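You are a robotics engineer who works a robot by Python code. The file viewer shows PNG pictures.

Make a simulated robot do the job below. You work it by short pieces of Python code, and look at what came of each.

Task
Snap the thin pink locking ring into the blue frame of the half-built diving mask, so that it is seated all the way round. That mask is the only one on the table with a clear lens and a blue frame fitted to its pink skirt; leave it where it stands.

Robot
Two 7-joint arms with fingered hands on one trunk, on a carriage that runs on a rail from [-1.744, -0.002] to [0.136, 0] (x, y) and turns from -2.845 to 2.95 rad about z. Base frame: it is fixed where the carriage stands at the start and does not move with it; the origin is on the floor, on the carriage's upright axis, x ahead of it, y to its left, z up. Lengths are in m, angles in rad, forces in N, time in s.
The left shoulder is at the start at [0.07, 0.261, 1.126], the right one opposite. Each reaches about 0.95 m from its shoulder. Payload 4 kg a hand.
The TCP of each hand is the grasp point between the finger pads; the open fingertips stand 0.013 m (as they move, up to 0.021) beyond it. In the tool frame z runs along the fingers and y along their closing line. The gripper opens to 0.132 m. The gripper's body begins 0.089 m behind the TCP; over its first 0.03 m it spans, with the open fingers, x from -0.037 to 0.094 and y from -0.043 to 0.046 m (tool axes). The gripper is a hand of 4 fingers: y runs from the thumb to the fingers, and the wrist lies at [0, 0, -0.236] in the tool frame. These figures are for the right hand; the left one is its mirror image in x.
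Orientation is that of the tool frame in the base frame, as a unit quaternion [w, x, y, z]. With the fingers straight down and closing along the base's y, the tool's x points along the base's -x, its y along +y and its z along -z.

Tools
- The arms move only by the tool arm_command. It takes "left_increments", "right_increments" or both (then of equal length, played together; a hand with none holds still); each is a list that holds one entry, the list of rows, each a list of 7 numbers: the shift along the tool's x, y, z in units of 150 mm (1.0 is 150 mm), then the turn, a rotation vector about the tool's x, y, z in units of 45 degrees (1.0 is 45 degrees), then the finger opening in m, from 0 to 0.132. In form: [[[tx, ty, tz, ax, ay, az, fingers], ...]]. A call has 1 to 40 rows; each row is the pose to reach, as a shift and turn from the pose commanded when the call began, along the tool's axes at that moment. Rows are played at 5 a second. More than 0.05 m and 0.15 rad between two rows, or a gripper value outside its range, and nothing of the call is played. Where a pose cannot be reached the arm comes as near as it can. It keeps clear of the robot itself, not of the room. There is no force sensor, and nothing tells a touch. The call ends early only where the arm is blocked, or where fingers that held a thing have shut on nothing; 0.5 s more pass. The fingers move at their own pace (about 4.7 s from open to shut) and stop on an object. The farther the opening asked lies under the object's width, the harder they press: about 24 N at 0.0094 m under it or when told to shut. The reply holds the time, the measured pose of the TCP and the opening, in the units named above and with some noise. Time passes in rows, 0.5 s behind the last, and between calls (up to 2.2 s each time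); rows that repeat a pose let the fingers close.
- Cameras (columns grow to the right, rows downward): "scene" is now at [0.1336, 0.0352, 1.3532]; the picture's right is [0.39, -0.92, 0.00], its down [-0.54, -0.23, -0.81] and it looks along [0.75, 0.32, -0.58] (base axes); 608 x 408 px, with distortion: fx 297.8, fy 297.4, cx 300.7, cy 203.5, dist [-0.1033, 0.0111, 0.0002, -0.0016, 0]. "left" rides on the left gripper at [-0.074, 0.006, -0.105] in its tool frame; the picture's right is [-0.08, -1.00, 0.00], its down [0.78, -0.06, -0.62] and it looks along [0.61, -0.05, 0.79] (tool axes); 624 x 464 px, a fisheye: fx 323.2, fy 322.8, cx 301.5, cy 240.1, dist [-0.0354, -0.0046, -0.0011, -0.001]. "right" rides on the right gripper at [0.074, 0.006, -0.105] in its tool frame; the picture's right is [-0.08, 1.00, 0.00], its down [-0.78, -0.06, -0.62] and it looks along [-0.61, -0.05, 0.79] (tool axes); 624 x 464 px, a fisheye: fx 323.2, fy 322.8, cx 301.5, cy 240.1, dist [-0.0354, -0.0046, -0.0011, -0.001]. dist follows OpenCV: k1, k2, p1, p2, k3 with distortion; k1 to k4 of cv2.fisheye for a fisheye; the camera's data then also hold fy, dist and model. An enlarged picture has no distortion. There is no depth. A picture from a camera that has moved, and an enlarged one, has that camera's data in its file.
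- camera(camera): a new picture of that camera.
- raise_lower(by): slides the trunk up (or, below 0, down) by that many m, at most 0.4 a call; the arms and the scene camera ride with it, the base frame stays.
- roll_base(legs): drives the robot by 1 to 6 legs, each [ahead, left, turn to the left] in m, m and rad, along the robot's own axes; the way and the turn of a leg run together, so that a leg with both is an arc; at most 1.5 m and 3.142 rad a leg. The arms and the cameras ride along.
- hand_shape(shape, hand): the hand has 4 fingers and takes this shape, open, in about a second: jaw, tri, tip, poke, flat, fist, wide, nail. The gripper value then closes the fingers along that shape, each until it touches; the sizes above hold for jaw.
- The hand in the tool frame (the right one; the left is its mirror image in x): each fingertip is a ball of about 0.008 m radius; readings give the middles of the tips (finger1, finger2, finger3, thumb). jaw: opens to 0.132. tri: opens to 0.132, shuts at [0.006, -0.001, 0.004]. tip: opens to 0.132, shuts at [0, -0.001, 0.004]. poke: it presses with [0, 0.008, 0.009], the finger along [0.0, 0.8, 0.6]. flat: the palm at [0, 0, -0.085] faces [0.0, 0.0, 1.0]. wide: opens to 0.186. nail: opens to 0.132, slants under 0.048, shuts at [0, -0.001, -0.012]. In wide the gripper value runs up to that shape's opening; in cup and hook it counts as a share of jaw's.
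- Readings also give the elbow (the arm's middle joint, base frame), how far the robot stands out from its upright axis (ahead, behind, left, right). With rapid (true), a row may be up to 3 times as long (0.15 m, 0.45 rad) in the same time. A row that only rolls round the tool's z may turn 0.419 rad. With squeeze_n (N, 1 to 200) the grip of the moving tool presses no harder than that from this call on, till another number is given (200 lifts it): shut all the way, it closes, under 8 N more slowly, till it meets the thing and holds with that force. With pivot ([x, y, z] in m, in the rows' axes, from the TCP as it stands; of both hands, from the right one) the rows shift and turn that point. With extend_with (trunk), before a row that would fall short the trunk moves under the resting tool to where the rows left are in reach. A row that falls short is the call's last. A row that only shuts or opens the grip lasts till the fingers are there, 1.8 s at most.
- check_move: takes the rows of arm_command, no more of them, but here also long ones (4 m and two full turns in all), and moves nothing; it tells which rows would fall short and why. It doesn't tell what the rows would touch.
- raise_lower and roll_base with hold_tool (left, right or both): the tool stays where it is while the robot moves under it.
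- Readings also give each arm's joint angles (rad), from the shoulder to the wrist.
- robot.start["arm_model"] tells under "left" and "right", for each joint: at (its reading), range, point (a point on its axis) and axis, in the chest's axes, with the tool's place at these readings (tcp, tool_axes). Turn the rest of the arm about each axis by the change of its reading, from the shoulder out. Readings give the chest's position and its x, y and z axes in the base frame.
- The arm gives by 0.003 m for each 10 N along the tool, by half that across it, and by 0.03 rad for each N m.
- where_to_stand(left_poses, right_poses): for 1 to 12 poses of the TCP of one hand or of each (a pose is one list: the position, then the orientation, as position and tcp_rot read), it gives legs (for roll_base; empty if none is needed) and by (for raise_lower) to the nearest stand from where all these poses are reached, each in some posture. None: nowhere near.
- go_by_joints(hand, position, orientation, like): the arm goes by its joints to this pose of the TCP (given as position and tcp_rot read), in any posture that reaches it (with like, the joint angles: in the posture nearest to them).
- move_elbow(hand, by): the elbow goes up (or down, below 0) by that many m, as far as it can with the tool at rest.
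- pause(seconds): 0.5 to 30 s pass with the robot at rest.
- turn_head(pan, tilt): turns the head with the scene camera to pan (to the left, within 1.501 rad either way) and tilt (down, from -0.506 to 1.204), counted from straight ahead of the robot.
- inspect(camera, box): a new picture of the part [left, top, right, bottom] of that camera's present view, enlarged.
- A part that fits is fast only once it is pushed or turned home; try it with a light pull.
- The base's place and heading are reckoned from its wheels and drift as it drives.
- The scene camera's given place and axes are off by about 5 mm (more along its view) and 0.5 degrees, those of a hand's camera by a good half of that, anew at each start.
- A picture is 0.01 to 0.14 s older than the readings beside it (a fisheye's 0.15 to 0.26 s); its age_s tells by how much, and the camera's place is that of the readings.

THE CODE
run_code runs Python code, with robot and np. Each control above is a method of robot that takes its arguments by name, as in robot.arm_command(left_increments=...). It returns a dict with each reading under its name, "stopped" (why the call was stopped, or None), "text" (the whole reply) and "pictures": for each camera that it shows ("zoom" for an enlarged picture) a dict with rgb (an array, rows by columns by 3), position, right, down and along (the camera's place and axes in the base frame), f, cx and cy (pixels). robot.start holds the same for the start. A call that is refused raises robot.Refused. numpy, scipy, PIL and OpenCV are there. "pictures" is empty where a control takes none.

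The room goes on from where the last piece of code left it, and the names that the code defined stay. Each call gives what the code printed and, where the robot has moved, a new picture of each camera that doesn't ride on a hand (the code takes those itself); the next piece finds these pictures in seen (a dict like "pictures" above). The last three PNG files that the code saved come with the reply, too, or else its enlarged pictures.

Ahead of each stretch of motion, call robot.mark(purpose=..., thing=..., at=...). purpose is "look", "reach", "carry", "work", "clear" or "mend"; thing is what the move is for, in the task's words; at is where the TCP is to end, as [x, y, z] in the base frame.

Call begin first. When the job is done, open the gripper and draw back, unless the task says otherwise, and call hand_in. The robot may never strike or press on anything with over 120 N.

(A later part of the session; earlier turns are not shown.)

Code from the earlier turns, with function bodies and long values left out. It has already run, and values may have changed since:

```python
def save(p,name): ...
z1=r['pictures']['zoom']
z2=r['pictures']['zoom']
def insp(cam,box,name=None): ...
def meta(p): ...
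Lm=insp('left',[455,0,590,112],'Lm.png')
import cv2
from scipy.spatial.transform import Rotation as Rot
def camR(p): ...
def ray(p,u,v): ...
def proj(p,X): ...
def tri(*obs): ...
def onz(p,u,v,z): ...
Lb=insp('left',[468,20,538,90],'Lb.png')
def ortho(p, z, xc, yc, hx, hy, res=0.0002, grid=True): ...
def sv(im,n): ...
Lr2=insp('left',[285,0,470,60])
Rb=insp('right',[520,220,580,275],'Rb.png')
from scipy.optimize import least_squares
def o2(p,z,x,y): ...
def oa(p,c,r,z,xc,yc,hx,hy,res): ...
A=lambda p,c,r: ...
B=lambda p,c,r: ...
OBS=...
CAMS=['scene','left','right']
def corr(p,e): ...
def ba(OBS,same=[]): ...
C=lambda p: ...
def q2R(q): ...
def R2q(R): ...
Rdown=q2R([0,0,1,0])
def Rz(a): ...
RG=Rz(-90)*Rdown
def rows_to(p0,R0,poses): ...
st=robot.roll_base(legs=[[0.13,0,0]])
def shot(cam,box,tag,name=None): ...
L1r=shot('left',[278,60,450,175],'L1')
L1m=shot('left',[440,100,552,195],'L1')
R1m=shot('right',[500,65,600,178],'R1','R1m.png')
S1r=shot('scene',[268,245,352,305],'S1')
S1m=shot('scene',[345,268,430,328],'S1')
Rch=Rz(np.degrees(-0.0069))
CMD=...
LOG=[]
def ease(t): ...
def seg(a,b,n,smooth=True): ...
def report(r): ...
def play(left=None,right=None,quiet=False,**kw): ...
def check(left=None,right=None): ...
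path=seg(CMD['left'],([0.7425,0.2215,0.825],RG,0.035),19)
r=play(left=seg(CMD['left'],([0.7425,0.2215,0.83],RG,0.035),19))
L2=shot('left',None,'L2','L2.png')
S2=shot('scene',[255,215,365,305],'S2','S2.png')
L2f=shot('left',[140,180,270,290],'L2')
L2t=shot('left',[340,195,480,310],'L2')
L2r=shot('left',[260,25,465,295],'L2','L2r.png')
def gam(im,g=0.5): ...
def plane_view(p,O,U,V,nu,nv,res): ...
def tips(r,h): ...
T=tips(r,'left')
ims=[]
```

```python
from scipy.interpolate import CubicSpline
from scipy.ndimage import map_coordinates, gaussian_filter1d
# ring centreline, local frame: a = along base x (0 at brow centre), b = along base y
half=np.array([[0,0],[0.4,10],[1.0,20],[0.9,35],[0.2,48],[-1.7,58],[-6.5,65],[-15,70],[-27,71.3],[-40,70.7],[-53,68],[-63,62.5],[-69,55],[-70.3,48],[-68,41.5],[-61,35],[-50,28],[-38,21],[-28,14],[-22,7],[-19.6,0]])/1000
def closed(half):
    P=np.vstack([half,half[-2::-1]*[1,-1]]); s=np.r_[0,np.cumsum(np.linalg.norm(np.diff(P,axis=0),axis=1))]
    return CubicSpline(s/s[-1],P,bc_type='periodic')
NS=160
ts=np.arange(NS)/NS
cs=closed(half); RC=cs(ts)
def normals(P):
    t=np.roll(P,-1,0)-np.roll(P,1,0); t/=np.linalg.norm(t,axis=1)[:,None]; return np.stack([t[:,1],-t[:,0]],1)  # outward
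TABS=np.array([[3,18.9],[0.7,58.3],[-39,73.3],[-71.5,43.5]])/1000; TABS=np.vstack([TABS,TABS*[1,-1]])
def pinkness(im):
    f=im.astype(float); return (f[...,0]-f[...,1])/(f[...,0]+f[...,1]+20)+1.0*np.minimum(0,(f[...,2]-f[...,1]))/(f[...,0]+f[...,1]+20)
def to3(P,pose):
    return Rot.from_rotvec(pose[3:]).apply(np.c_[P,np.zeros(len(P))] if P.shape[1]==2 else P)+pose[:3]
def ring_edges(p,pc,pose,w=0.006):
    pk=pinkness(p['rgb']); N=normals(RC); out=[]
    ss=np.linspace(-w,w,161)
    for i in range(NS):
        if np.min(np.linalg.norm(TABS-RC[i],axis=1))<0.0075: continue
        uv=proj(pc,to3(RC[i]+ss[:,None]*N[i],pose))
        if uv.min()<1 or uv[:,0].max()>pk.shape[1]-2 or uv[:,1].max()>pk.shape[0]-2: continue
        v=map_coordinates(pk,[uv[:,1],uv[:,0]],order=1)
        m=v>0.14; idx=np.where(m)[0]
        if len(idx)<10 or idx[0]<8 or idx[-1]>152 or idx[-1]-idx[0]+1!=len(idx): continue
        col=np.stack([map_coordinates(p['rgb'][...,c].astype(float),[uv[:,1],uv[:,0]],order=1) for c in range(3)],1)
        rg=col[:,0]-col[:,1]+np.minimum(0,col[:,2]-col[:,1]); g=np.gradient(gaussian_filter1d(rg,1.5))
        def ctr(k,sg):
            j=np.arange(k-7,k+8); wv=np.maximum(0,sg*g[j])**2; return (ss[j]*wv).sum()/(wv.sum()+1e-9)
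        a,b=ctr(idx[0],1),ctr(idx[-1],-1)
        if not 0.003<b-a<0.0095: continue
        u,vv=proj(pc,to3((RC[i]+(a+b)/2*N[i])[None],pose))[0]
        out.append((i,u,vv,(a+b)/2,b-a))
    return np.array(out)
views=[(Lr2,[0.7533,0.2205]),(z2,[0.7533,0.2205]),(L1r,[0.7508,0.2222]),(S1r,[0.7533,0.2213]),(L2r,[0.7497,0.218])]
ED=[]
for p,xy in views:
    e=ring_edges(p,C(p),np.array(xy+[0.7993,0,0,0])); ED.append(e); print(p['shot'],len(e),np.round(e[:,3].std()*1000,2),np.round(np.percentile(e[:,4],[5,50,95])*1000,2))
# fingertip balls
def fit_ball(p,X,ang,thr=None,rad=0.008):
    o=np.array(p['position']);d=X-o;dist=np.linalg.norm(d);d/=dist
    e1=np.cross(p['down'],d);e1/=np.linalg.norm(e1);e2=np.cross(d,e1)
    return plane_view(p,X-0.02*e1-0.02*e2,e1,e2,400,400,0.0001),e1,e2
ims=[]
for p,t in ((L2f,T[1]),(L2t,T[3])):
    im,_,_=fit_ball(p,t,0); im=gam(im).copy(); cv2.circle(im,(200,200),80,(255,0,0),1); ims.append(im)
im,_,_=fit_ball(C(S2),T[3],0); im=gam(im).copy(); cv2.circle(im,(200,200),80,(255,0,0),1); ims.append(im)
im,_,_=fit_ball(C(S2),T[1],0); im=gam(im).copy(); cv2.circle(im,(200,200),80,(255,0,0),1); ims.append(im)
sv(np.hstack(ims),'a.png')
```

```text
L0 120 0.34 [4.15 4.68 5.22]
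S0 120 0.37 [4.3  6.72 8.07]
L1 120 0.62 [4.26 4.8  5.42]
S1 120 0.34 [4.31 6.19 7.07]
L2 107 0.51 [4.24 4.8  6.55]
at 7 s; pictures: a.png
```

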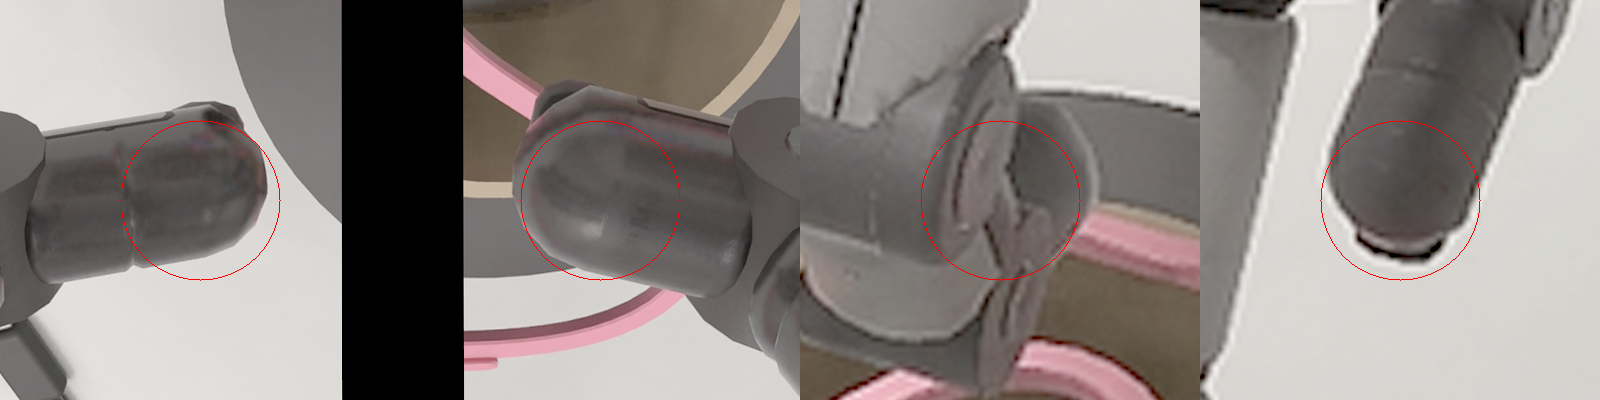

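```python
def ball_obs(p,pc,X,du,dv):
    _,e1,e2=fit_ball(pc,X,0); u,v=proj(pc,X+du*1e-3*e1+dv*1e-3*e2)[0]; return (p,u,v)
BALLS=[(ball_obs(L2f,L2f,T[1],-0.8,-1.9),T[1],'L2'),(ball_obs(L2t,L2t,T[3],-0.3,-2.0),T[3],'L2'),(ball_obs(S2,C(S2),T[1],0.4,-2.6),T[1],'L2')]
TCPS={'L0':np.array(robot.start['left_position']),'R0':np.array(robot.start['right_position']),'L1':np.array(st['left_position']),'R1':np.array(st['right_position']),'L2':np.array(r['left_position'])}
print(meta(S2))
A2=lambda p,c,r: (p,)+oa(C(p),c,r,0.807,0.718,0.021,0.05,0.09,0.0002)[1:]
# text features by template matching in ortho views
def textpts(p,pc,z=0.8048):
    im=ortho(pc,z,0.726,0.021,0.016,0.075,res=0.0001,grid=False); return im
ref=textpts(S1m,C(S1m))
def hp(im): 
    g=im[...,1].astype(np.float32); return cv2.GaussianBlur(np.clip(g-cv2.medianBlur(im[...,1],41),0,None),(0,0),2)
TXT={'tA':(0.7262,0.0745),'tB':(0.7262,0.0555),'tC':(0.7262,-0.0125),'tD':(0.7262,-0.0315)}
def match_text(p,pc,z=0.8048,sr=60,keys=TXT):
    im=hp(textpts(p,pc,z)); R=hp(ref); out={}
    for k in keys:
        x,y=TXT[k]; r0=int(round((0.742-x)/1e-4));c0=int(round((0.096-y)/1e-4))
        t=R[r0-55:r0+55,c0-90:c0+90]; w=im[r0-55-sr:r0+55+sr,c0-90-sr:c0+90+sr]
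        m=cv2.matchTemplate(w,t,cv2.TM_CCOEFF_NORMED); j,i=np.unravel_index(m.argmax(),m.shape)
        if m.max()>0.6:
            X=[x-(j-sr)*1e-4,y-(i-sr)*1e-4,z]; u,v=proj(pc,X)[0]; out[k]=((p,u,v),round(float(m.max()),2),(-(j-sr)/10,-(i-sr)/10))
    return out
OBS2={k:list(v) for k,v in OBS.items() if not k.startswith('t') and k!='Pright'}
for k in TXT: OBS2[k]=[]
for p in (S1m,z1,Lm,L1m,R1m,Rb):
    o=match_text(p,C(p)); print(p['shot'],{k:v[1:] for k,v in o.items()})
    for k,v in o.items(): OBS2[k].append(v[0])
```

```text
{'position': array([0.2645, 0.034 , 1.3527]), 'right': array([ 3.810e-01, -9.246e-01,  1.000e-04]), 'down': array([-0.5378, -0.2217, -0.8134]), 'along': array([ 0.7521,  0.3098, -0.5817]), 'f': 1328.0, 'cx': 261.0, 'cy': -51.7, 'age_s': 0.046, 'cam': 'scene', 'shot': 'S2'}
S1 {'tA': (1.0, (np.float64(0.0), np.float64(0.0))), 'tB': (1.0, (np.float64(0.0), np.float64(0.0))), 'tC': (1.0, (np.float64(0.0), np.float64(0.0))), 'tD': (1.0, (np.float64(0.0), np.float64(0.0)))}
S0 {'tA': (0.97, (np.float64(0.2), np.float64(-0.5))), 'tB': (0.97, (np.float64(0.2), np.float64(-0.5))), 'tC': (0.96, (np.float64(0.2), np.float64(-0.4))), 'tD': (0.96, (np.float64(0.2), np.float64(-0.4)))}
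L0 {'tA': (0.89, (np.float64(-0.1), np.float64(-0.2))), 'tB': (0.88, (np.float64(-0.1), np.float64(-0.2))), 'tC': (0.88, (np.float64(-0.1), np.float64(-0.1))), 'tD': (0.88, (np.float64(-0.1), np.float64(-0.1)))}
L1 {'tA': (0.97, (np.float64(-3.1), np.float64(0.7))), 'tB': (0.96, (np.float64(-3.1), np.float64(0.7))), 'tC': (0.97, (np.float64(-3.1), np.float64(0.8))), 'tD': (0.96, (np.float64(-3.1), np.float64(0.8)))}
R1 {'tA': (0.85, (np.float64(-0.3), np.float64(5.8))), 'tB': (0.82, (np.float64(-0.3), np.float64(5.3))), 'tC': (0.82, (np.float64(-0.3), np.float64(4.0))), 'tD': (0.74, (np.float64(-0.3), np.float64(3.7)))}
R0 {'tA': (0.98, (np.float64(-0.5), np.float64(-1.0))), 'tB': (0.98, (np.float64(-0.5), np.float64(-0.9)))}
at 7 s; pictures: none, as the robot has not moved
```

```python
import scipy.sparse as sp
def camdirs(p,uv):
    d=np.c_[(uv[:,0]-p['cx'])/p['f'],(uv[:,1]-p['cy'])/p['f'],np.ones(len(uv))]; return d/np.linalg.norm(d,axis=1)[:,None]
NB=24
BAS=np.cos(2*np.pi*np.outer(ts,np.arange(NB)))
def solve(views,ED,OBS2,BALLS,verbose=True):
    shots=sorted({p['shot'] for p,_ in views}|{o[0]['shot'] for v in OBS2.values() for o in v}|{b[0][0]['shot'] for b in BALLS}|{b[2] for b in BALLS})
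    names=list(OBS2); X0=np.array([tri(*[(C(p),u,v) for p,u,v in OBS2[n]])[0] for n in names])
    sig=np.array([[.004,.004,.008,.006,.006,.006],[.002,.002,.004,.004,.004,.004],[.002,.002,.004,.004,.004,.004]])
    N=normals(RC); ns=len(shots)
    cut=np.cumsum([18,6*ns,3,6,NB])
    Rc={}
    def cR(p):
        if id(p) not in Rc: Rc[id(p)]=camR(p)
        return Rc[id(p)]
    def unpack(x):
        a=np.split(x,cut); return a[0].reshape(3,6),a[1].reshape(ns,6),a[2],a[3],a[4],a[5].reshape(-1,3)
    def f(x):
        Em,Sn,bs,rp,cb,X=unpack(x)
        Re=Rot.from_rotvec(Em[:,3:]).as_matrix(); Rs=Rot.from_rotvec(Sn[:,3:]).as_matrix(); Rb_=Rot.from_rotvec([0,0,bs[2]]).as_matrix()
        def noisy(s,P):
            k=shots.index(s); c=TCPS.get(s,P); return Rs[k]@(P-c)+c+Sn[k,:3]
        def pose(p):
            c=CAMS.index(p['cam']);k=shots.index(p['shot']);R=cR(p);o=noisy(p['shot'],p['position']+R@Em[c,:3]);R=Rs[k]@R@Re[c]
            if p['shot'][1:]=='0': o=Rb_@o+[bs[0],bs[1],0];R=Rb_@R
            return o,R
        res=[(Em/sig).ravel(),bs/[.002,.002,.003],rp[3:5]/0.0005,cb/0.001]
        for s,n in zip(shots,Sn): res.append(n/([.0005]*3+[.0005]*3 if s[0]=='S' else [.0006]*3+[.002]*3))
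        Rr=Rot.from_rotvec(rp[3:]).as_matrix(); off=BAS@cb
        for (p,_),e in zip(views,ED):
            o,R=pose(p); d=camdirs(p,e[:,1:3])@R.T@Rr; ol=(o-rp[:3])@Rr
            P=ol[:2]-d[:,:2]*(ol[2]/d[:,2])[:,None]; i=e[:,0].astype(int)
            res.append((((P-RC[i])*N[i]).sum(1)-off[i])/0.0004)
        for n,P in zip(names,X):
            for p,u,v in OBS2[n]:
                o,R=pose(p); d=R@camdirs(p,np.array([[u,v]]))[0]; w=P-o; res.append((w-d*(w@d))/(0.00015 if n[0]=='t' else 0.0005))
        for g in (['speck1','speck2','corner'],list(TXT)):
            zz=np.array([X[names.index(n),2] for n in g]);res.append((zz-zz.mean())/0.0002)
        for (p,u,v),Tt,s in BALLS:
            o,R=pose(p); d=R@camdirs(p,np.array([[u,v]]))[0]; w=noisy(s,Tt)-o; res.append((w-d*(w@d))/0.0004)
        return np.concatenate(res)
    x0=np.r_[np.zeros(18+6*ns+3),[0.752,0.221,0.799,0,0,0],np.zeros(NB),X0.ravel()]
    s=least_squares(f,x0,x_scale=0.001,loss='soft_l1',f_scale=2,max_nfev=30)
    sd=unpack(np.sqrt(np.diag(np.linalg.inv(s.jac.T@s.jac)))); Em,Sn,bs,rp,cb,X=unpack(s.x)
    if verbose:
        print('cost',s.cost);print(np.round(Em*1000,1)); print('base',np.round(bs*1000,1))
        for a,b in zip(shots,Sn): print(a,np.round(b*1000,1))
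        print('ring',np.round(rp,4),np.round(sd[3]*1000,1))
        for n,P,d in zip(names,X,sd[5]): print(n,np.round(P,4),np.round(d*1000,1))
    return dict(E=dict(zip(CAMS,Em)),S=dict(zip(shots,Sn)),bs=bs,rp=rp,RC=RC+(BAS@cb)[:,None]*N,X=dict(zip(names,X)))
SOL=solve(views,ED,OBS2,BALLS)
def CC(p):
    q=corr(p,SOL['E'][p['cam']]); s=p['shot']; R=camR(q); o=q['position']
    if s in SOL['S']:
        n=SOL['S'][s]; Rs=Rot.from_rotvec(n[3:]).as_matrix(); c=TCPS.get(s,o); o=Rs@(o-c)+c+n[:3]; R=Rs@R
    if s[1:]=='0':
        bs=SOL['bs'];Rb_=Rot.from_rotvec([0,0,bs[2]]).as_matrix(); o=Rb_@o+[bs[0],bs[1],0];R=Rb_@R
    q['position']=o; q['right'],q['down'],q['along']=R.T; return q
print(np.round(SOL['RC'][[0,80]]*1000,1),np.round(SOL['RC'].min(0)*1000,1),np.round(SOL['RC'].max(0)*1000,1))
```

```text
cost 39.140423939096735
[[-4.2  5.   2.4 -4.2 -2.1  3.5]
 [ 0.3  1.5 -2.1 -2.3  3.9 -0.2]
 [-1.  -1.6 -4.2 -0.8  1.1 -5.4]]
base [-1.1  1.1 -0.3]
L0 [-0.2 -0.1 -0.  -0.2  0.1 -0.3]
L1 [ 1.4  0.  -0.7 -0.2 -2.4 -0.4]
L2 [-0.5  0.1  0.9  3.   0.2  1.6]
R0 [-0.   0.2  0.7  2.4 -0.4  1.3]
R1 [-0.1 -0.3 -0.7 -3.1  0.1 -0.1]
S0 [ 0.1 -0.   0.   0.1 -0.1 -0.2]
S1 [-0.2  0.3 -0.1  0.1  0.1  0.3]
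S2 [ 0.1 -0.2 -0.  -0.1 -0.  -0.1]
ring [ 7.492e-01  2.214e-01  7.995e-01 -1.000e-04 -0.000e+00  1.000e-04] [1.1 0.5 1.  0.5 0.5 2.7]
speck1 [0.6553 0.0927 0.7496] [0.8 0.8 1.3]
speck2 [0.6753 0.1559 0.7496] [0.8 0.8 1.3]
corner [ 0.5956 -0.0992  0.7496] [1.1 1.2 1.3]
T [ 0.8709 -0.0446  0.7699] [1.3 1.2 1.4]
usb [0.8381 0.326  0.7524] [1.4 1.2 1.7]
tA [0.7226 0.0747 0.8048] [0.7 0.7 1.1]
tB [0.7226 0.0557 0.8048] [0.7 0.8 1.1]
tC [ 0.7228 -0.0123  0.8048] [0.8 0.9 1.1]
tD [ 0.7229 -0.0313  0.8048] [0.9 1.  1.1]
[[ -0.1  -0. ]
 [-19.4   0. ]] [-70.3 -71.3] [ 1.2 71.3]
at 7 s; pictures: none, as the robot has not moved
```

```python
ims=[]
for p in (L1m,Lb,R1m,S1m,z1,Rb):
    q=CC(p); im=ortho(q,0.807,0.748,0.055,0.013,0.007,res=0.00005); ims.append(im)
    print(p['shot'],'slope dx/dz',round((0.75-q['position'][0])/(q['position'][2]-0.807),3))
sv(np.hstack(ims),'a.png')
ims=[]
for p in (L1m,S1m,R1m):
    im=ortho(CC(p),0.807,0.715,0.0215,0.05,0.09,res=0.00018)
    for sgn in (0.002,-0.002):
        P=SOL['RC']+sgn*normals(SOL['RC'])+[0.7485,0.0213]
        cv2.polylines(im,[np.round(np.c_[(0.1115-P[:,1])/0.00018,(0.765-P[:,0])/0.00018]*8).astype(np.int32)],True,(0,255,0),1,cv2.LINE_AA,3)
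    ims.append(im)
sv(np.vstack(ims),'b.png')
```

```text
L1 slope dx/dz -0.195
L0 slope dx/dz 0.211
R1 slope dx/dz 0.449
S1 slope dx/dz 0.905
S0 slope dx/dz 1.146
R0 slope dx/dz 1.075
at 7 s; pictures: a.png, b.png
```

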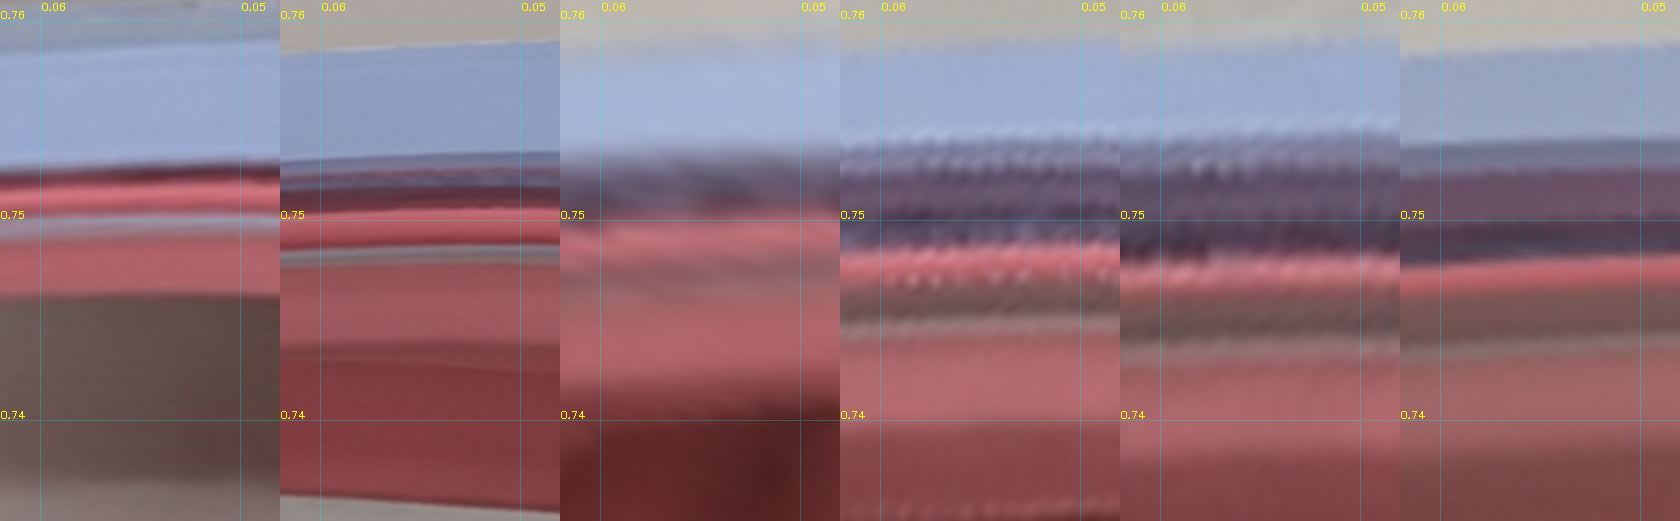

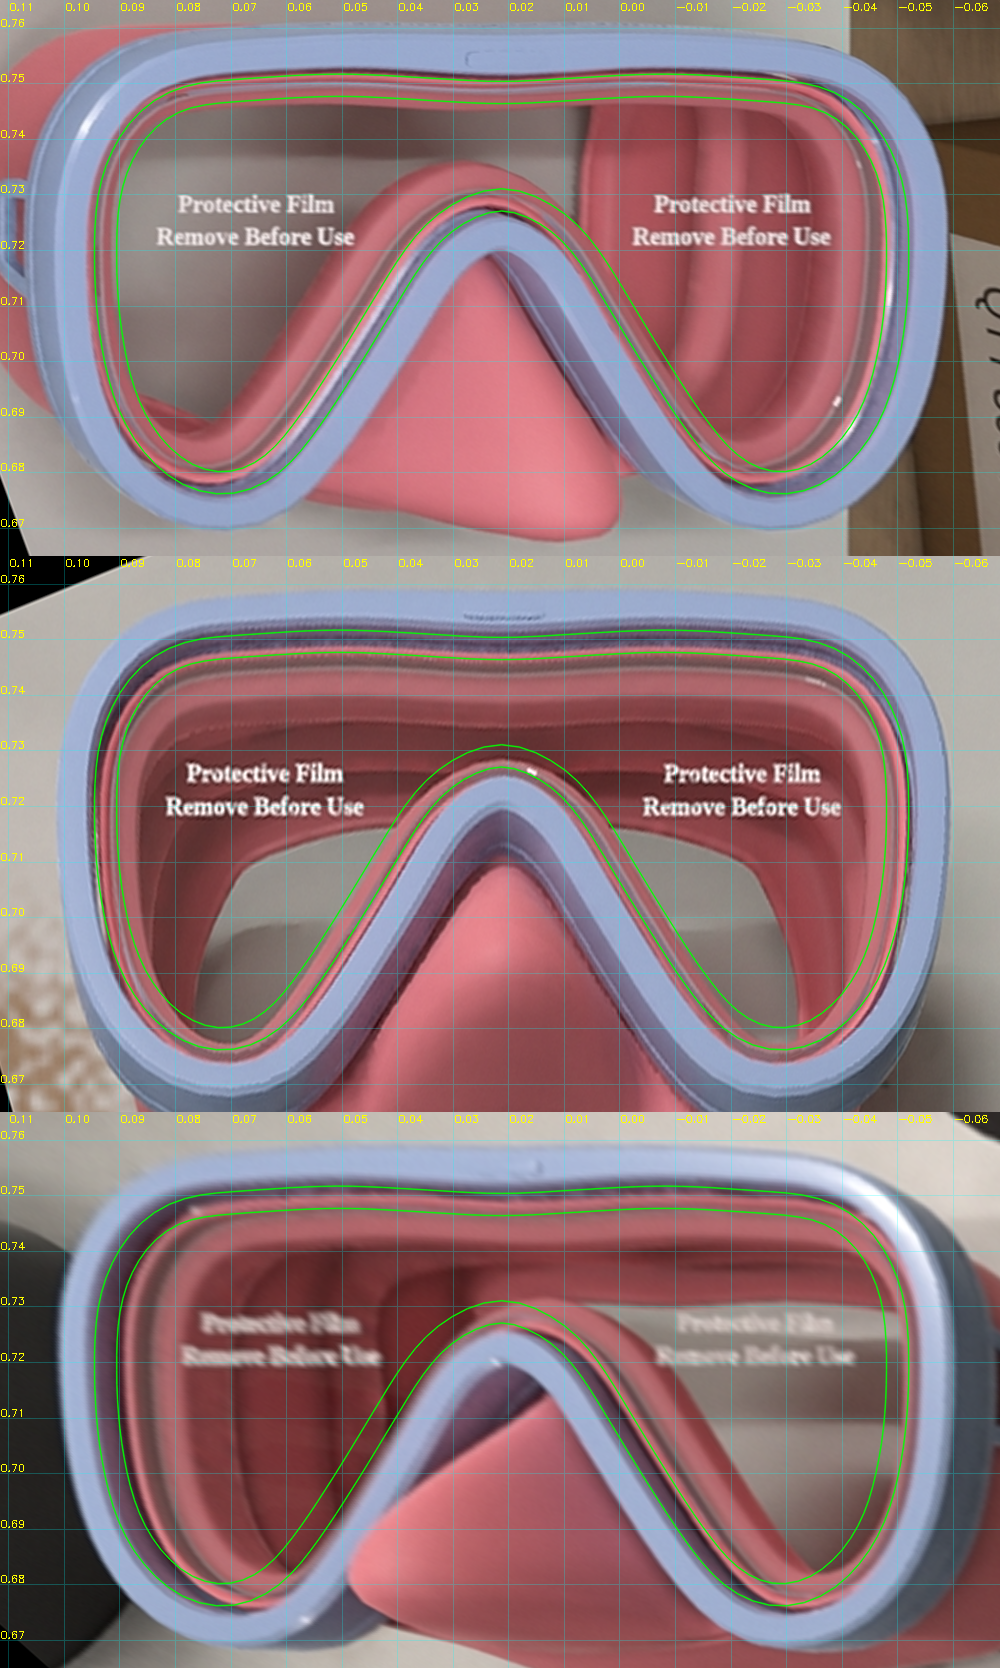

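```python
E=SOL['E']; RC=SOL['RC']
robot.mark(purpose='reach',thing='thin pink locking ring',at=[0.7495,0.2214,0.821])
r=robot.hand_shape(shape='jaw',hand='left'); CMD['left'][2]=0.132
r=play(left=seg(CMD['left'],([0.7495,0.2214,0.821],RG,0.052),15))
print(r['left_fingertips']); T=tips(r,'left'); print(T)
TCPS['L3']=np.array(r['left_position']); r3=r
L3=shot('left',None,'L3','L3.png');print(meta(L3))
L3r=shot('left',[255,25,490,310],'L3')
S3=shot('scene',[262,225,352,305],'S3','S3.png')
im=ortho(C(L3r),0.7975,0.725,0.2205,0.07,0.09,res=0.00015)
for t in T: cv2.circle(im,(int((0.3105-t[1])/0.00015),int((0.795-t[0])/0.00015)),int(0.008/0.00015),(0,255,0),1)
sv(im,'a.png')
```

```text
left pos [0.7493 0.2203 0.8206] meas-cmd mm [-0.2 -1.1 -0.4] rot err [ 0.     -0.0028 -0.    ] open 0.0502
right pos [ 0.7328 -0.2292  0.907 ] meas-cmd mm [-0.7  0.1 -0.2] rot err [-0.     -0.002   0.0009] open 0.1319
stopped None t 14.4 chest [0.1296, 0.0005, 1.1251]
[[-0.0228, 0.0344, 0.005], [-0.0003, 0.0335, 0.0053], [0.0231, 0.0348, 0.0051], [-0.0004, -0.0328, 0.0023]]
[[0.78371401 0.1975     0.81569733]
 [0.78281486 0.22       0.81539479]
 [0.78411429 0.2434     0.81559846]
 [0.71650664 0.2199     0.81820722]]
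{'position': array([0.7545, 0.1481, 0.925 ]), 'right': array([-9.97e-01, -7.67e-02, -9.00e-04]), 'down': array([-0.0611,  0.7855,  0.6158]), 'along': array([-0.0465,  0.6141, -0.7879]), 'f': 323.2, 'cx': 301.5, 'cy': 240.1, 'fy': 322.8, 'dist': array([-0.0354, -0.0046, -0.0011, -0.001 ]), 'model': 'fisheye', 'age_s': 0.176, 'cam': 'left', 'shot': 'L3'}
at 14 s; pictures: scene, L3.png, S3.png, a.png
```

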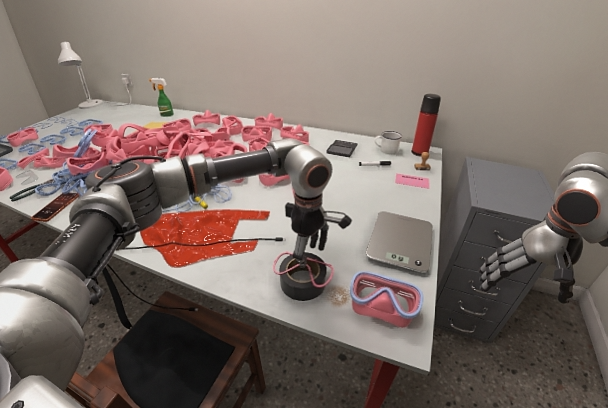

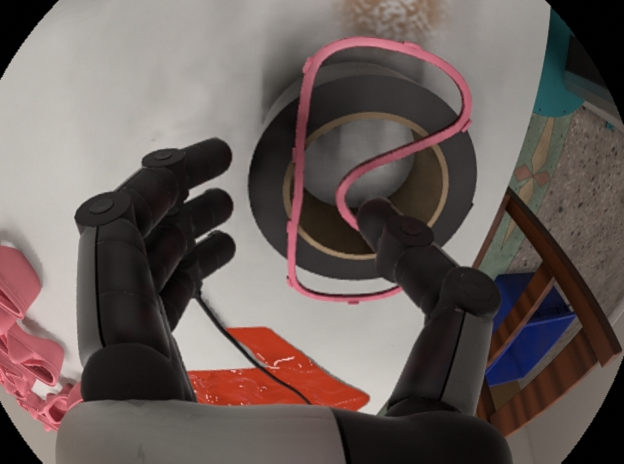

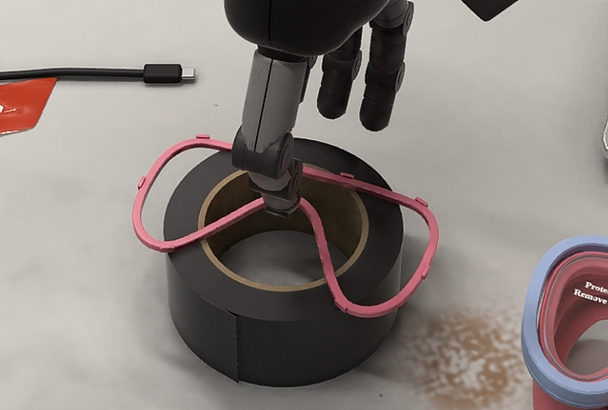

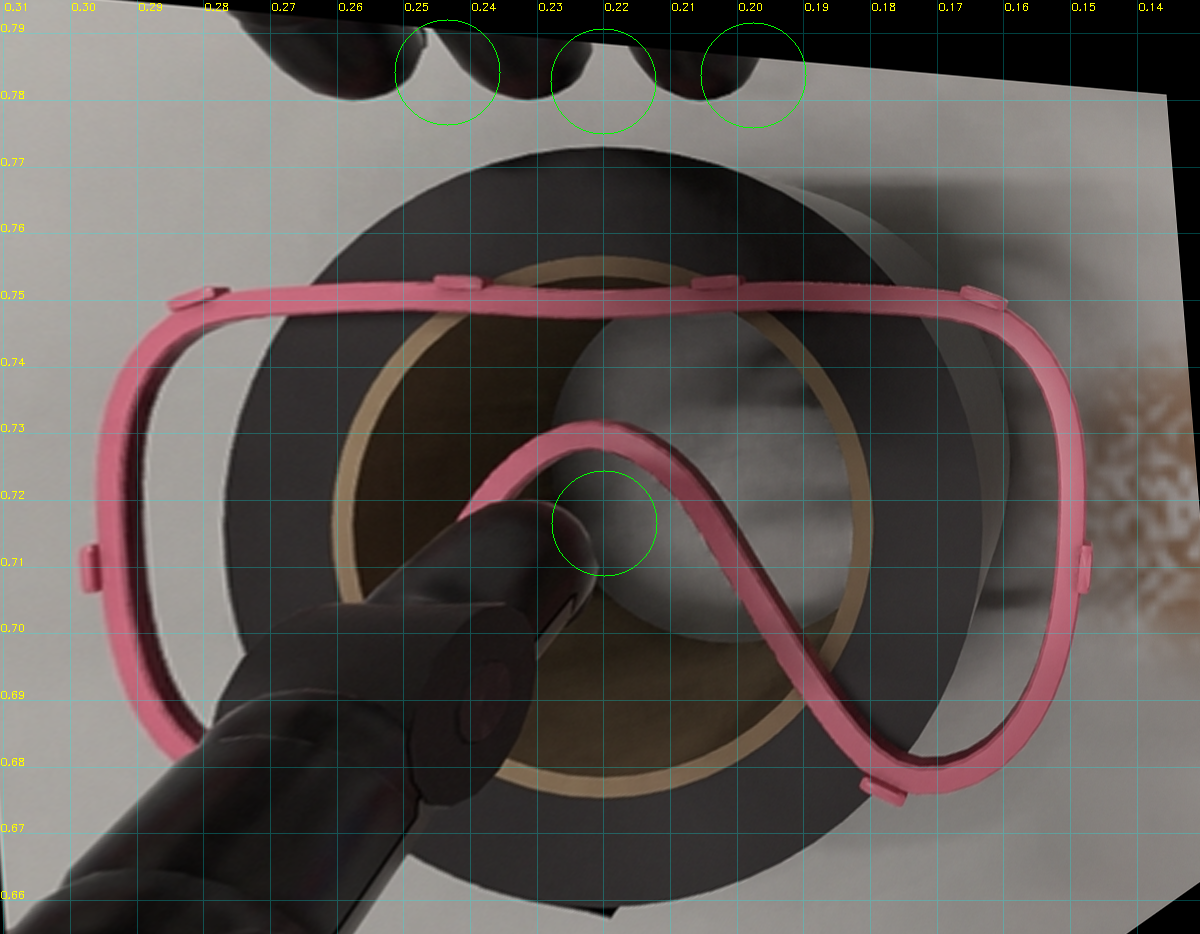

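```python
L3f=shot('left',[125,115,260,295],'L3','L3f.png')
ims=[]
for p,t in ((L3f,T[0]),(L3f,T[1]),(L3f,T[2]),(L3r,T[3])):
    im,_,_=fit_ball(C(p),t,0); im=gam(im).copy(); cv2.circle(im,(200,200),75 if p is L3f else 85,(255,0,0),1); ims.append(im)
ims2=[]
for k in range(4):
    im,_,_=fit_ball(C(S3),T[k],0); im=gam(im).copy(); cv2.circle(im,(200,200),75 if k<3 else 85,(255,0,0),1); ims2.append(im)
sv(np.vstack([np.hstack(ims),np.hstack(ims2)]),'a.png')
def fit_ring(ps,pose0,free=(0,1,2,3,4,5),iters=3,w=0.006,verbose=True):
    pose=np.array(pose0,float);N=normals(RC)
    for it in range(iters):
        eds=[ring_edges(p,p,pose,w) for p in ps]
        def f(x):
            rp=pose.copy();rp[list(free)]=x;Rr=Rot.from_rotvec(rp[3:]).as_matrix();res=[]
            for p,e in zip(ps,eds):
                if not len(e): continue
                d=camdirs(p,e[:,1:3])@camR(p).T@Rr; ol=(p['position']-rp[:3])@Rr
                P=ol[:2]-d[:,:2]*(ol[2]/d[:,2])[:,None]; i=e[:,0].astype(int)
                res.append(((P-RC[i])*N[i]).sum(1)*1000)
            return np.concatenate(res)
        s=least_squares(f,pose[list(free)],x_scale=0.001,loss='soft_l1',f_scale=0.15);pose[list(free)]=s.x
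    if verbose: print('ring',np.round(pose[:3],4),np.round(pose[3:],4),'n',[len(e) for e in eds],'rms mm',round(float(np.sqrt(np.mean(s.fun**2))),2))
    return pose
pz=fit_ring([C(L3r)],SOL['rp']); pz2=fit_ring([C(S3)],SOL['rp'],free=(0,1,5))
```

```text
ring [0.7495 0.221  0.7981] [-0.0026  0.0012  0.0013] n [100] rms mm 0.12
ring [0.7498 0.2208 0.7995] [-0.0001 -0.      0.0003] n [105] rms mm 0.13
at 14 s; pictures: L3f.png, a.png
```

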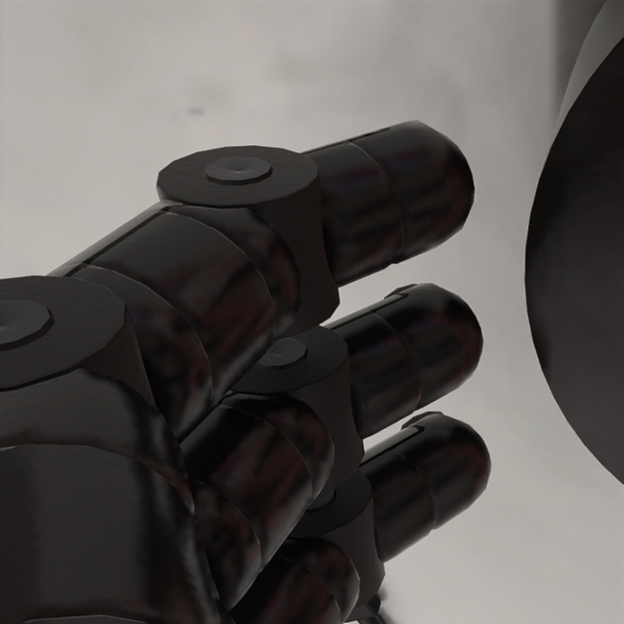

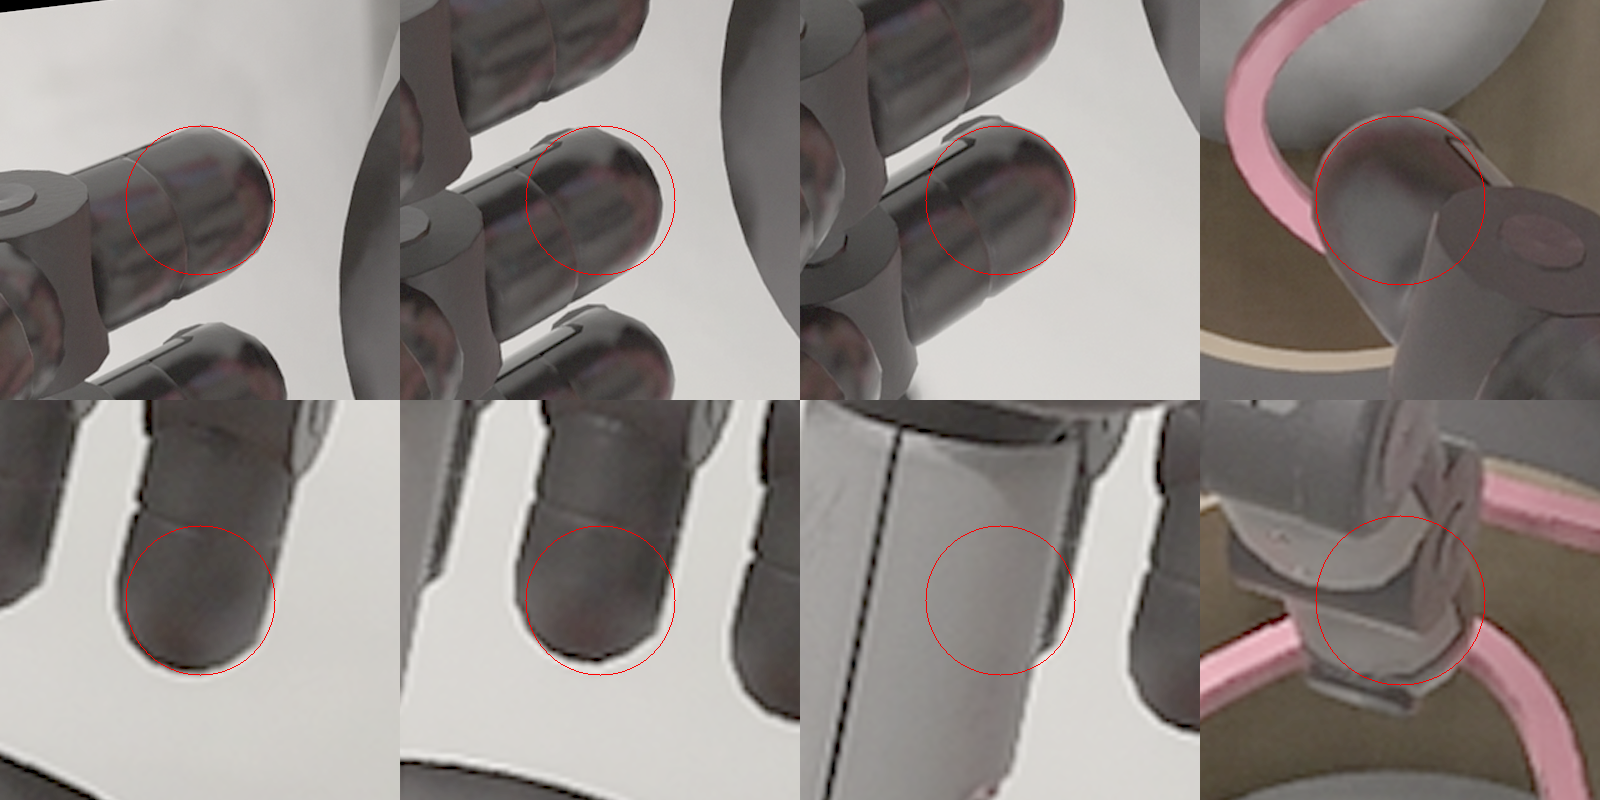

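```python
robot.mark(purpose='reach',thing='thin pink locking ring',at=[0.761,0.2219,0.8048])
a=([0.7495,0.2219,0.8048],RG,0.052); b=([0.761,0.2219,0.8048],RG,0.029)
path=seg(CMD['left'],a,3)+seg(a,b,6,False)+[(b[0],RG,0.022),(b[0],RG,0.016)]
r=play(left=path,squeeze_n=8)
print(r['left_fingertips']); T=tips(r,'left'); print(T)
L4=shot('left',None,'L4','L4.png')
L4r=shot('left',[225,5,490,310],'L4','L4r.png')
S4=shot('scene',[262,225,352,305],'S4','S4.png')
pz=fit_ring([C(L4r)],[0.771,0.2215,0.799,0,0,0]); pz2=fit_ring([C(S4)],pz,free=(0,1,5))
def in_tool(pz,r,h='left'):
    Rt=q2R(r[h+'_tcp_rot']); return Rt.inv().apply(pz[:3]-r[h+'_position']),Rt.inv()*Rot.from_rotvec(pz[3:])
g=in_tool(pz,r);print(g[0],(RG*g[1]).as_rotvec())
```

```text
left pos [0.7626 0.2218 0.8047] meas-cmd mm [ 1.6 -0.1 -0.1] rot err [ 0.     -0.0028 -0.    ] open 0.0218
right pos [ 0.7327 -0.2292  0.907 ] meas-cmd mm [-0.8  0.1 -0.2] rot err [-0.     -0.002   0.0009] open 0.1319
stopped None t 18.3 chest [0.1296, 0.0005, 1.1251]
[[-0.0223, 0.0191, 0.0053], [-0.0003, 0.0189, 0.0051], [0.0229, 0.019, 0.0052], [0.0005, -0.0182, 0.0031]]
[[0.78171492 0.1995     0.79945405]
 [0.78151435 0.2215     0.79965349]
 [0.78161463 0.2447     0.79955377]
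 [0.74440884 0.2223     0.80154853]]
ring [0.7735 0.2213 0.7987] [-0.0019 -0.0052 -0.0024] n [80] rms mm 0.32
ring [0.7735 0.2223 0.7987] [-0.0019 -0.0052 -0.0041] n [101] rms mm 0.26
[-0.0004563   0.01086449  0.00604666] [-0.00195111 -0.00235856 -0.00239111]
at 18 s; pictures: scene, L4.png, L4r.png, S4.png
```

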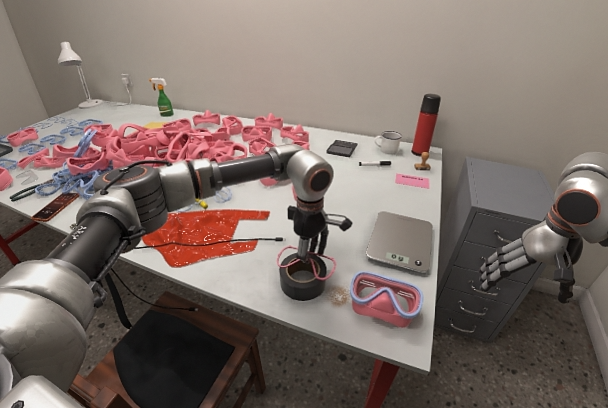

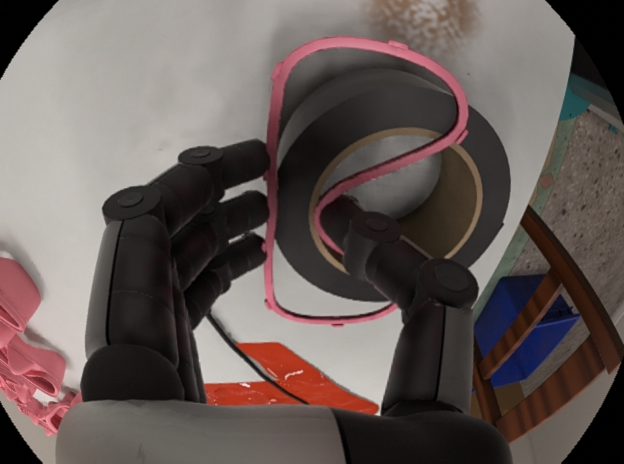

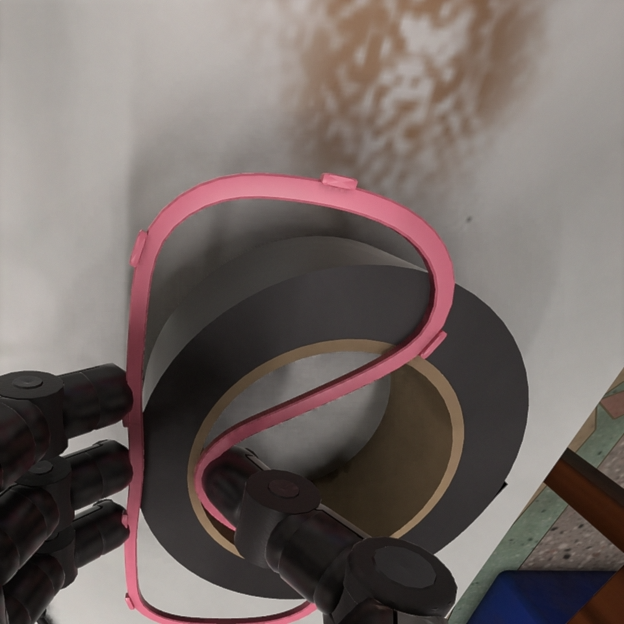

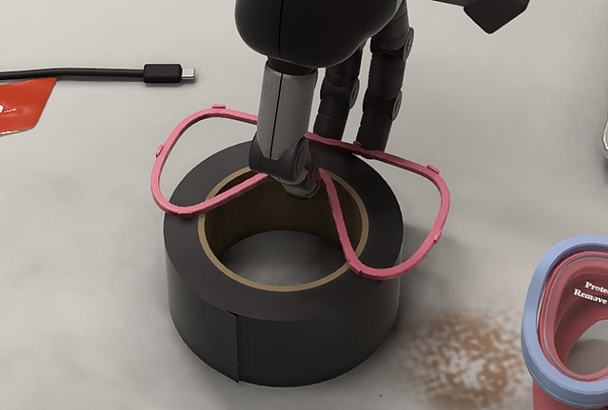

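```python
def ring_view(p,pose,res=0.00015,draw=True):
    Rr=Rot.from_rotvec(pose[3:]).as_matrix()
    im=plane_view(p,pose[:3]+Rr@[0.018,0.088,0],-Rr[:,1],-Rr[:,0],int(0.176/res),int(0.102/res),res)
    if draw:
        for sgn in (0.002,-0.002):
            P=RC+sgn*normals(RC)
            cv2.polylines(im,[np.round(np.c_[(0.088-P[:,1])/res,(0.018-P[:,0])/res]*8).astype(np.int32)],True,(0,255,0),1,cv2.LINE_AA,3)
    return im
sv(np.vstack([ring_view(C(L4r),pz),ring_view(C(S4),pz2)]),'a.png')
e=ring_edges(L4r,C(L4r),pz); print([(int(i),round(d*1000,1)) for i,d in e[:,[0,3]].tolist()])
e=ring_edges(S4,C(S4),pz2); print([(int(i),round(d*1000,1)) for i,d in e[:,[0,3]].tolist()])
```

```text
[(0, 0.5), (1, 0.1), (2, 0.5), (3, -0.2), (4, -0.2), (10, -0.5), (11, -0.1), (12, -0.0), (13, -0.0), (14, -0.0), (15, 0.0), (16, 0.0), (17, 0.1), (18, 0.1), (24, -0.1), (25, -0.1), (48, 0.1), (49, 0.1), (50, -0.3), (74, -1.4), (75, -1.1), (76, -0.9), (77, -0.9), (78, -0.4), (79, -0.1), (80, 0.4), (82, 1.0), (85, 0.0), (86, -0.0), (87, -0.1), (88, -0.1), (89, -0.0), (90, -0.1), (91, -0.0), (92, -0.0), (93, 0.0), (94, -0.1), (95, -0.0), (96, -0.1), (97, 0.0), (98, -0.0), (99, -0.0), (100, -0.0), (101, 0.0), (102, -0.1), (108, -0.1), (109, -0.1), (110, 0.0), (111, 0.0), (112, 0.1), (113, 0.2), (114, 0.1), (115, 0.1), (116, 0.1), (117, 0.1), (118, 0.0), (119, 0.0), (120, 0.0), (126, -0.1), (127, -0.0), (128, -0.0), (129, -0.1), (130, -0.0), (131, -0.1), (132, -0.1), (133, -0.0), (134, -0.0), (135, -0.1), (136, -0.0), (142, 0.0), (143, 0.0), (144, -0.0), (145, -0.1), (146, -0.1), (147, -0.1), (148, -0.1), (149, 0.1), (156, -0.3), (157, -0.2), (159, 0.9)]
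[(0, -0.2), (1, -0.1), (2, -0.1), (3, 0.7), (14, -0.2), (15, -0.0), (16, 0.0), (17, 0.1), (18, 0.1), (24, 0.1), (25, 0.1), (26, 0.2), (27, 0.2), (28, 0.3), (29, 0.5), (30, 0.5), (31, 0.5), (32, 0.4), (33, 0.3), (34, 0.4), (40, 0.3), (41, 0.4), (42, 0.4), (43, 0.3), (44, 0.3), (45, 0.2), (46, 0.2), (47, 0.2), (48, 0.2), (49, 0.2), (50, 0.2), (51, 0.0), (52, 0.1), (58, 0.0), (59, 0.2), (60, 0.2), (61, 0.0), (62, -0.4), (63, -0.3), (64, -0.2), (65, -0.3), (66, -0.3), (67, -0.1), (68, -0.3), (69, -0.3), (70, -0.4), (71, -0.2), (84, 1.1), (86, -0.1), (87, -0.2), (88, -0.2), (89, -0.1), (90, -0.1), (91, -0.2), (92, -0.1), (93, -0.1), (94, -0.0), (95, -0.1), (96, -0.1), (97, -0.1), (98, -0.1), (99, -0.1), (100, -0.1), (101, -0.1), (102, 0.0), (108, 0.2), (109, 0.2), (110, 0.3), (111, 0.3), (112, 0.2), (113, 0.4), (114, 0.4), (115, 0.3), (116, 0.3), (117, 0.2), (118, 0.2), (119, 0.2), (120, 0.2), (126, 0.1), (127, 0.2), (128, 0.2), (129, 0.2), (130, 0.2), (131, 0.2), (132, 0.3), (133, 0.4), (134, 0.3), (135, 0.2), (136, 0.1), (142, 0.0), (143, -0.0), (144, -0.1), (145, -0.0), (146, 0.0), (147, -0.1), (148, -0.1), (149, 0.4), (150, 0.2), (156, -0.4), (157, 0.0), (159, 0.2)]
at 18 s; pictures: a.png
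```

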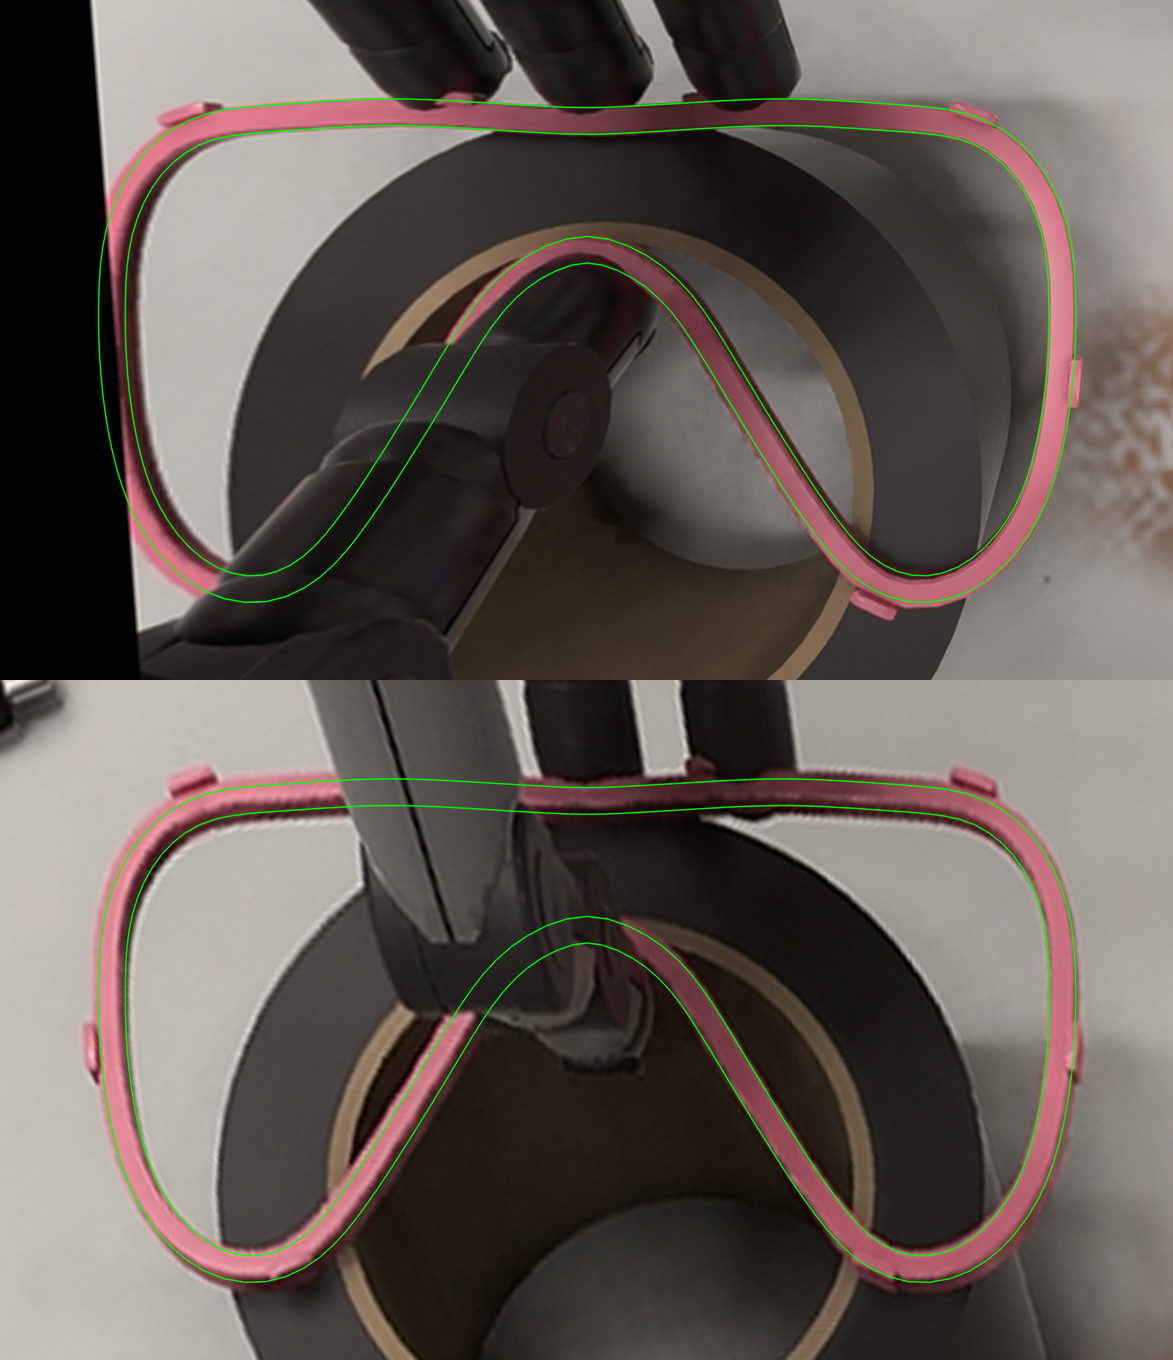

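```python
def spline_path(pts,n,R,g):
    pts=np.array(pts,float)
    # quadratic B-spline-like corner rounding (Chaikin), eased in arc length
    for _ in range(4):
        q=[pts[0]]
        for a,b in zip(pts[:-1],pts[1:]): q+= [0.75*a+0.25*b,0.25*a+0.75*b]
        pts=np.array(q+[pts[-1]])
    s=np.r_[0,np.cumsum(np.linalg.norm(np.diff(pts,axis=0),axis=1))]
    return [(np.array([np.interp(ease(i/n)*s[-1],s,pts[:,k]) for k in range(3)]),R,g) for i in range(1,n+1)]
tgt=[0.7365,0.0213,0.826]
robot.mark(purpose='carry',thing='thin pink locking ring',at=tgt)
path=spline_path([CMD['left'][0],[0.761,0.2219,0.84],[0.757,0.19,0.868],[0.7375,0.05,0.868],[0.7365,0.0213,0.858],tgt],17,RG,0.016)
print(np.round([p[0] for p in path],3))
r=play(left=path)
print(r['left_fingertips'],r['left_joint angles']); T=tips(r,'left'); print(T)
r5=r;TCPS['L5']=np.array(r['left_position'])
L5=shot('left',None,'L5')
L5r=shot('left',[225,15,495,345],'L5','L5r.png')
S5=shot('scene',[342,258,434,328],'S5','S5.png')
R5=shot('right',[510,75,595,175],'R5','R5.png')
```

```text
[[0.761 0.222 0.808]
 [0.761 0.222 0.815]
 [0.761 0.222 0.827]
 [0.76  0.216 0.842]
 [0.759 0.204 0.856]
 [0.756 0.185 0.863]
 [0.753 0.162 0.866]
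 [0.75  0.139 0.868]
 [0.747 0.115 0.868]
 [0.743 0.092 0.868]
 [0.74  0.069 0.867]
 [0.738 0.049 0.865]
 [0.737 0.031 0.861]
 [0.737 0.022 0.848]
 [0.736 0.021 0.836]
 [0.736 0.021 0.829]
 [0.736 0.021 0.826]]
left pos [0.7524 0.1538 0.8655] meas-cmd mm [ 15.9 132.5  39.5] rot err [ 0.0014 -0.0042 -0.    ] open 0.0161
right pos [ 0.7329 -0.2296  0.9068] meas-cmd mm [-0.6 -0.3 -0.4] rot err [-0.     -0.002   0.0009] open 0.1319
stopped stopped in row 8 (left hand): the held thing left the tool; the commanded pose is now the measured one t 20.2 chest [0.1313, -0.0003, 1.1253]
[[-0.0222, 0.015, 0.0044], [-0.0004, 0.0162, 0.0046], [0.0231, 0.0146, 0.0049], [0.0, -0.0169, 0.0031]] [1.471, 0.508, -1.468, 1.297, -1.672, 1.597, -2.349]
[[0.7674186  0.1316062  0.86113229]
 [0.76861937 0.15340646 0.86096822]
 [0.76702059 0.17690686 0.86069467]
 [0.73551331 0.15380444 0.86232832]]
at 20 s; pictures: scene, L5r.png, S5.png, R5.png
```

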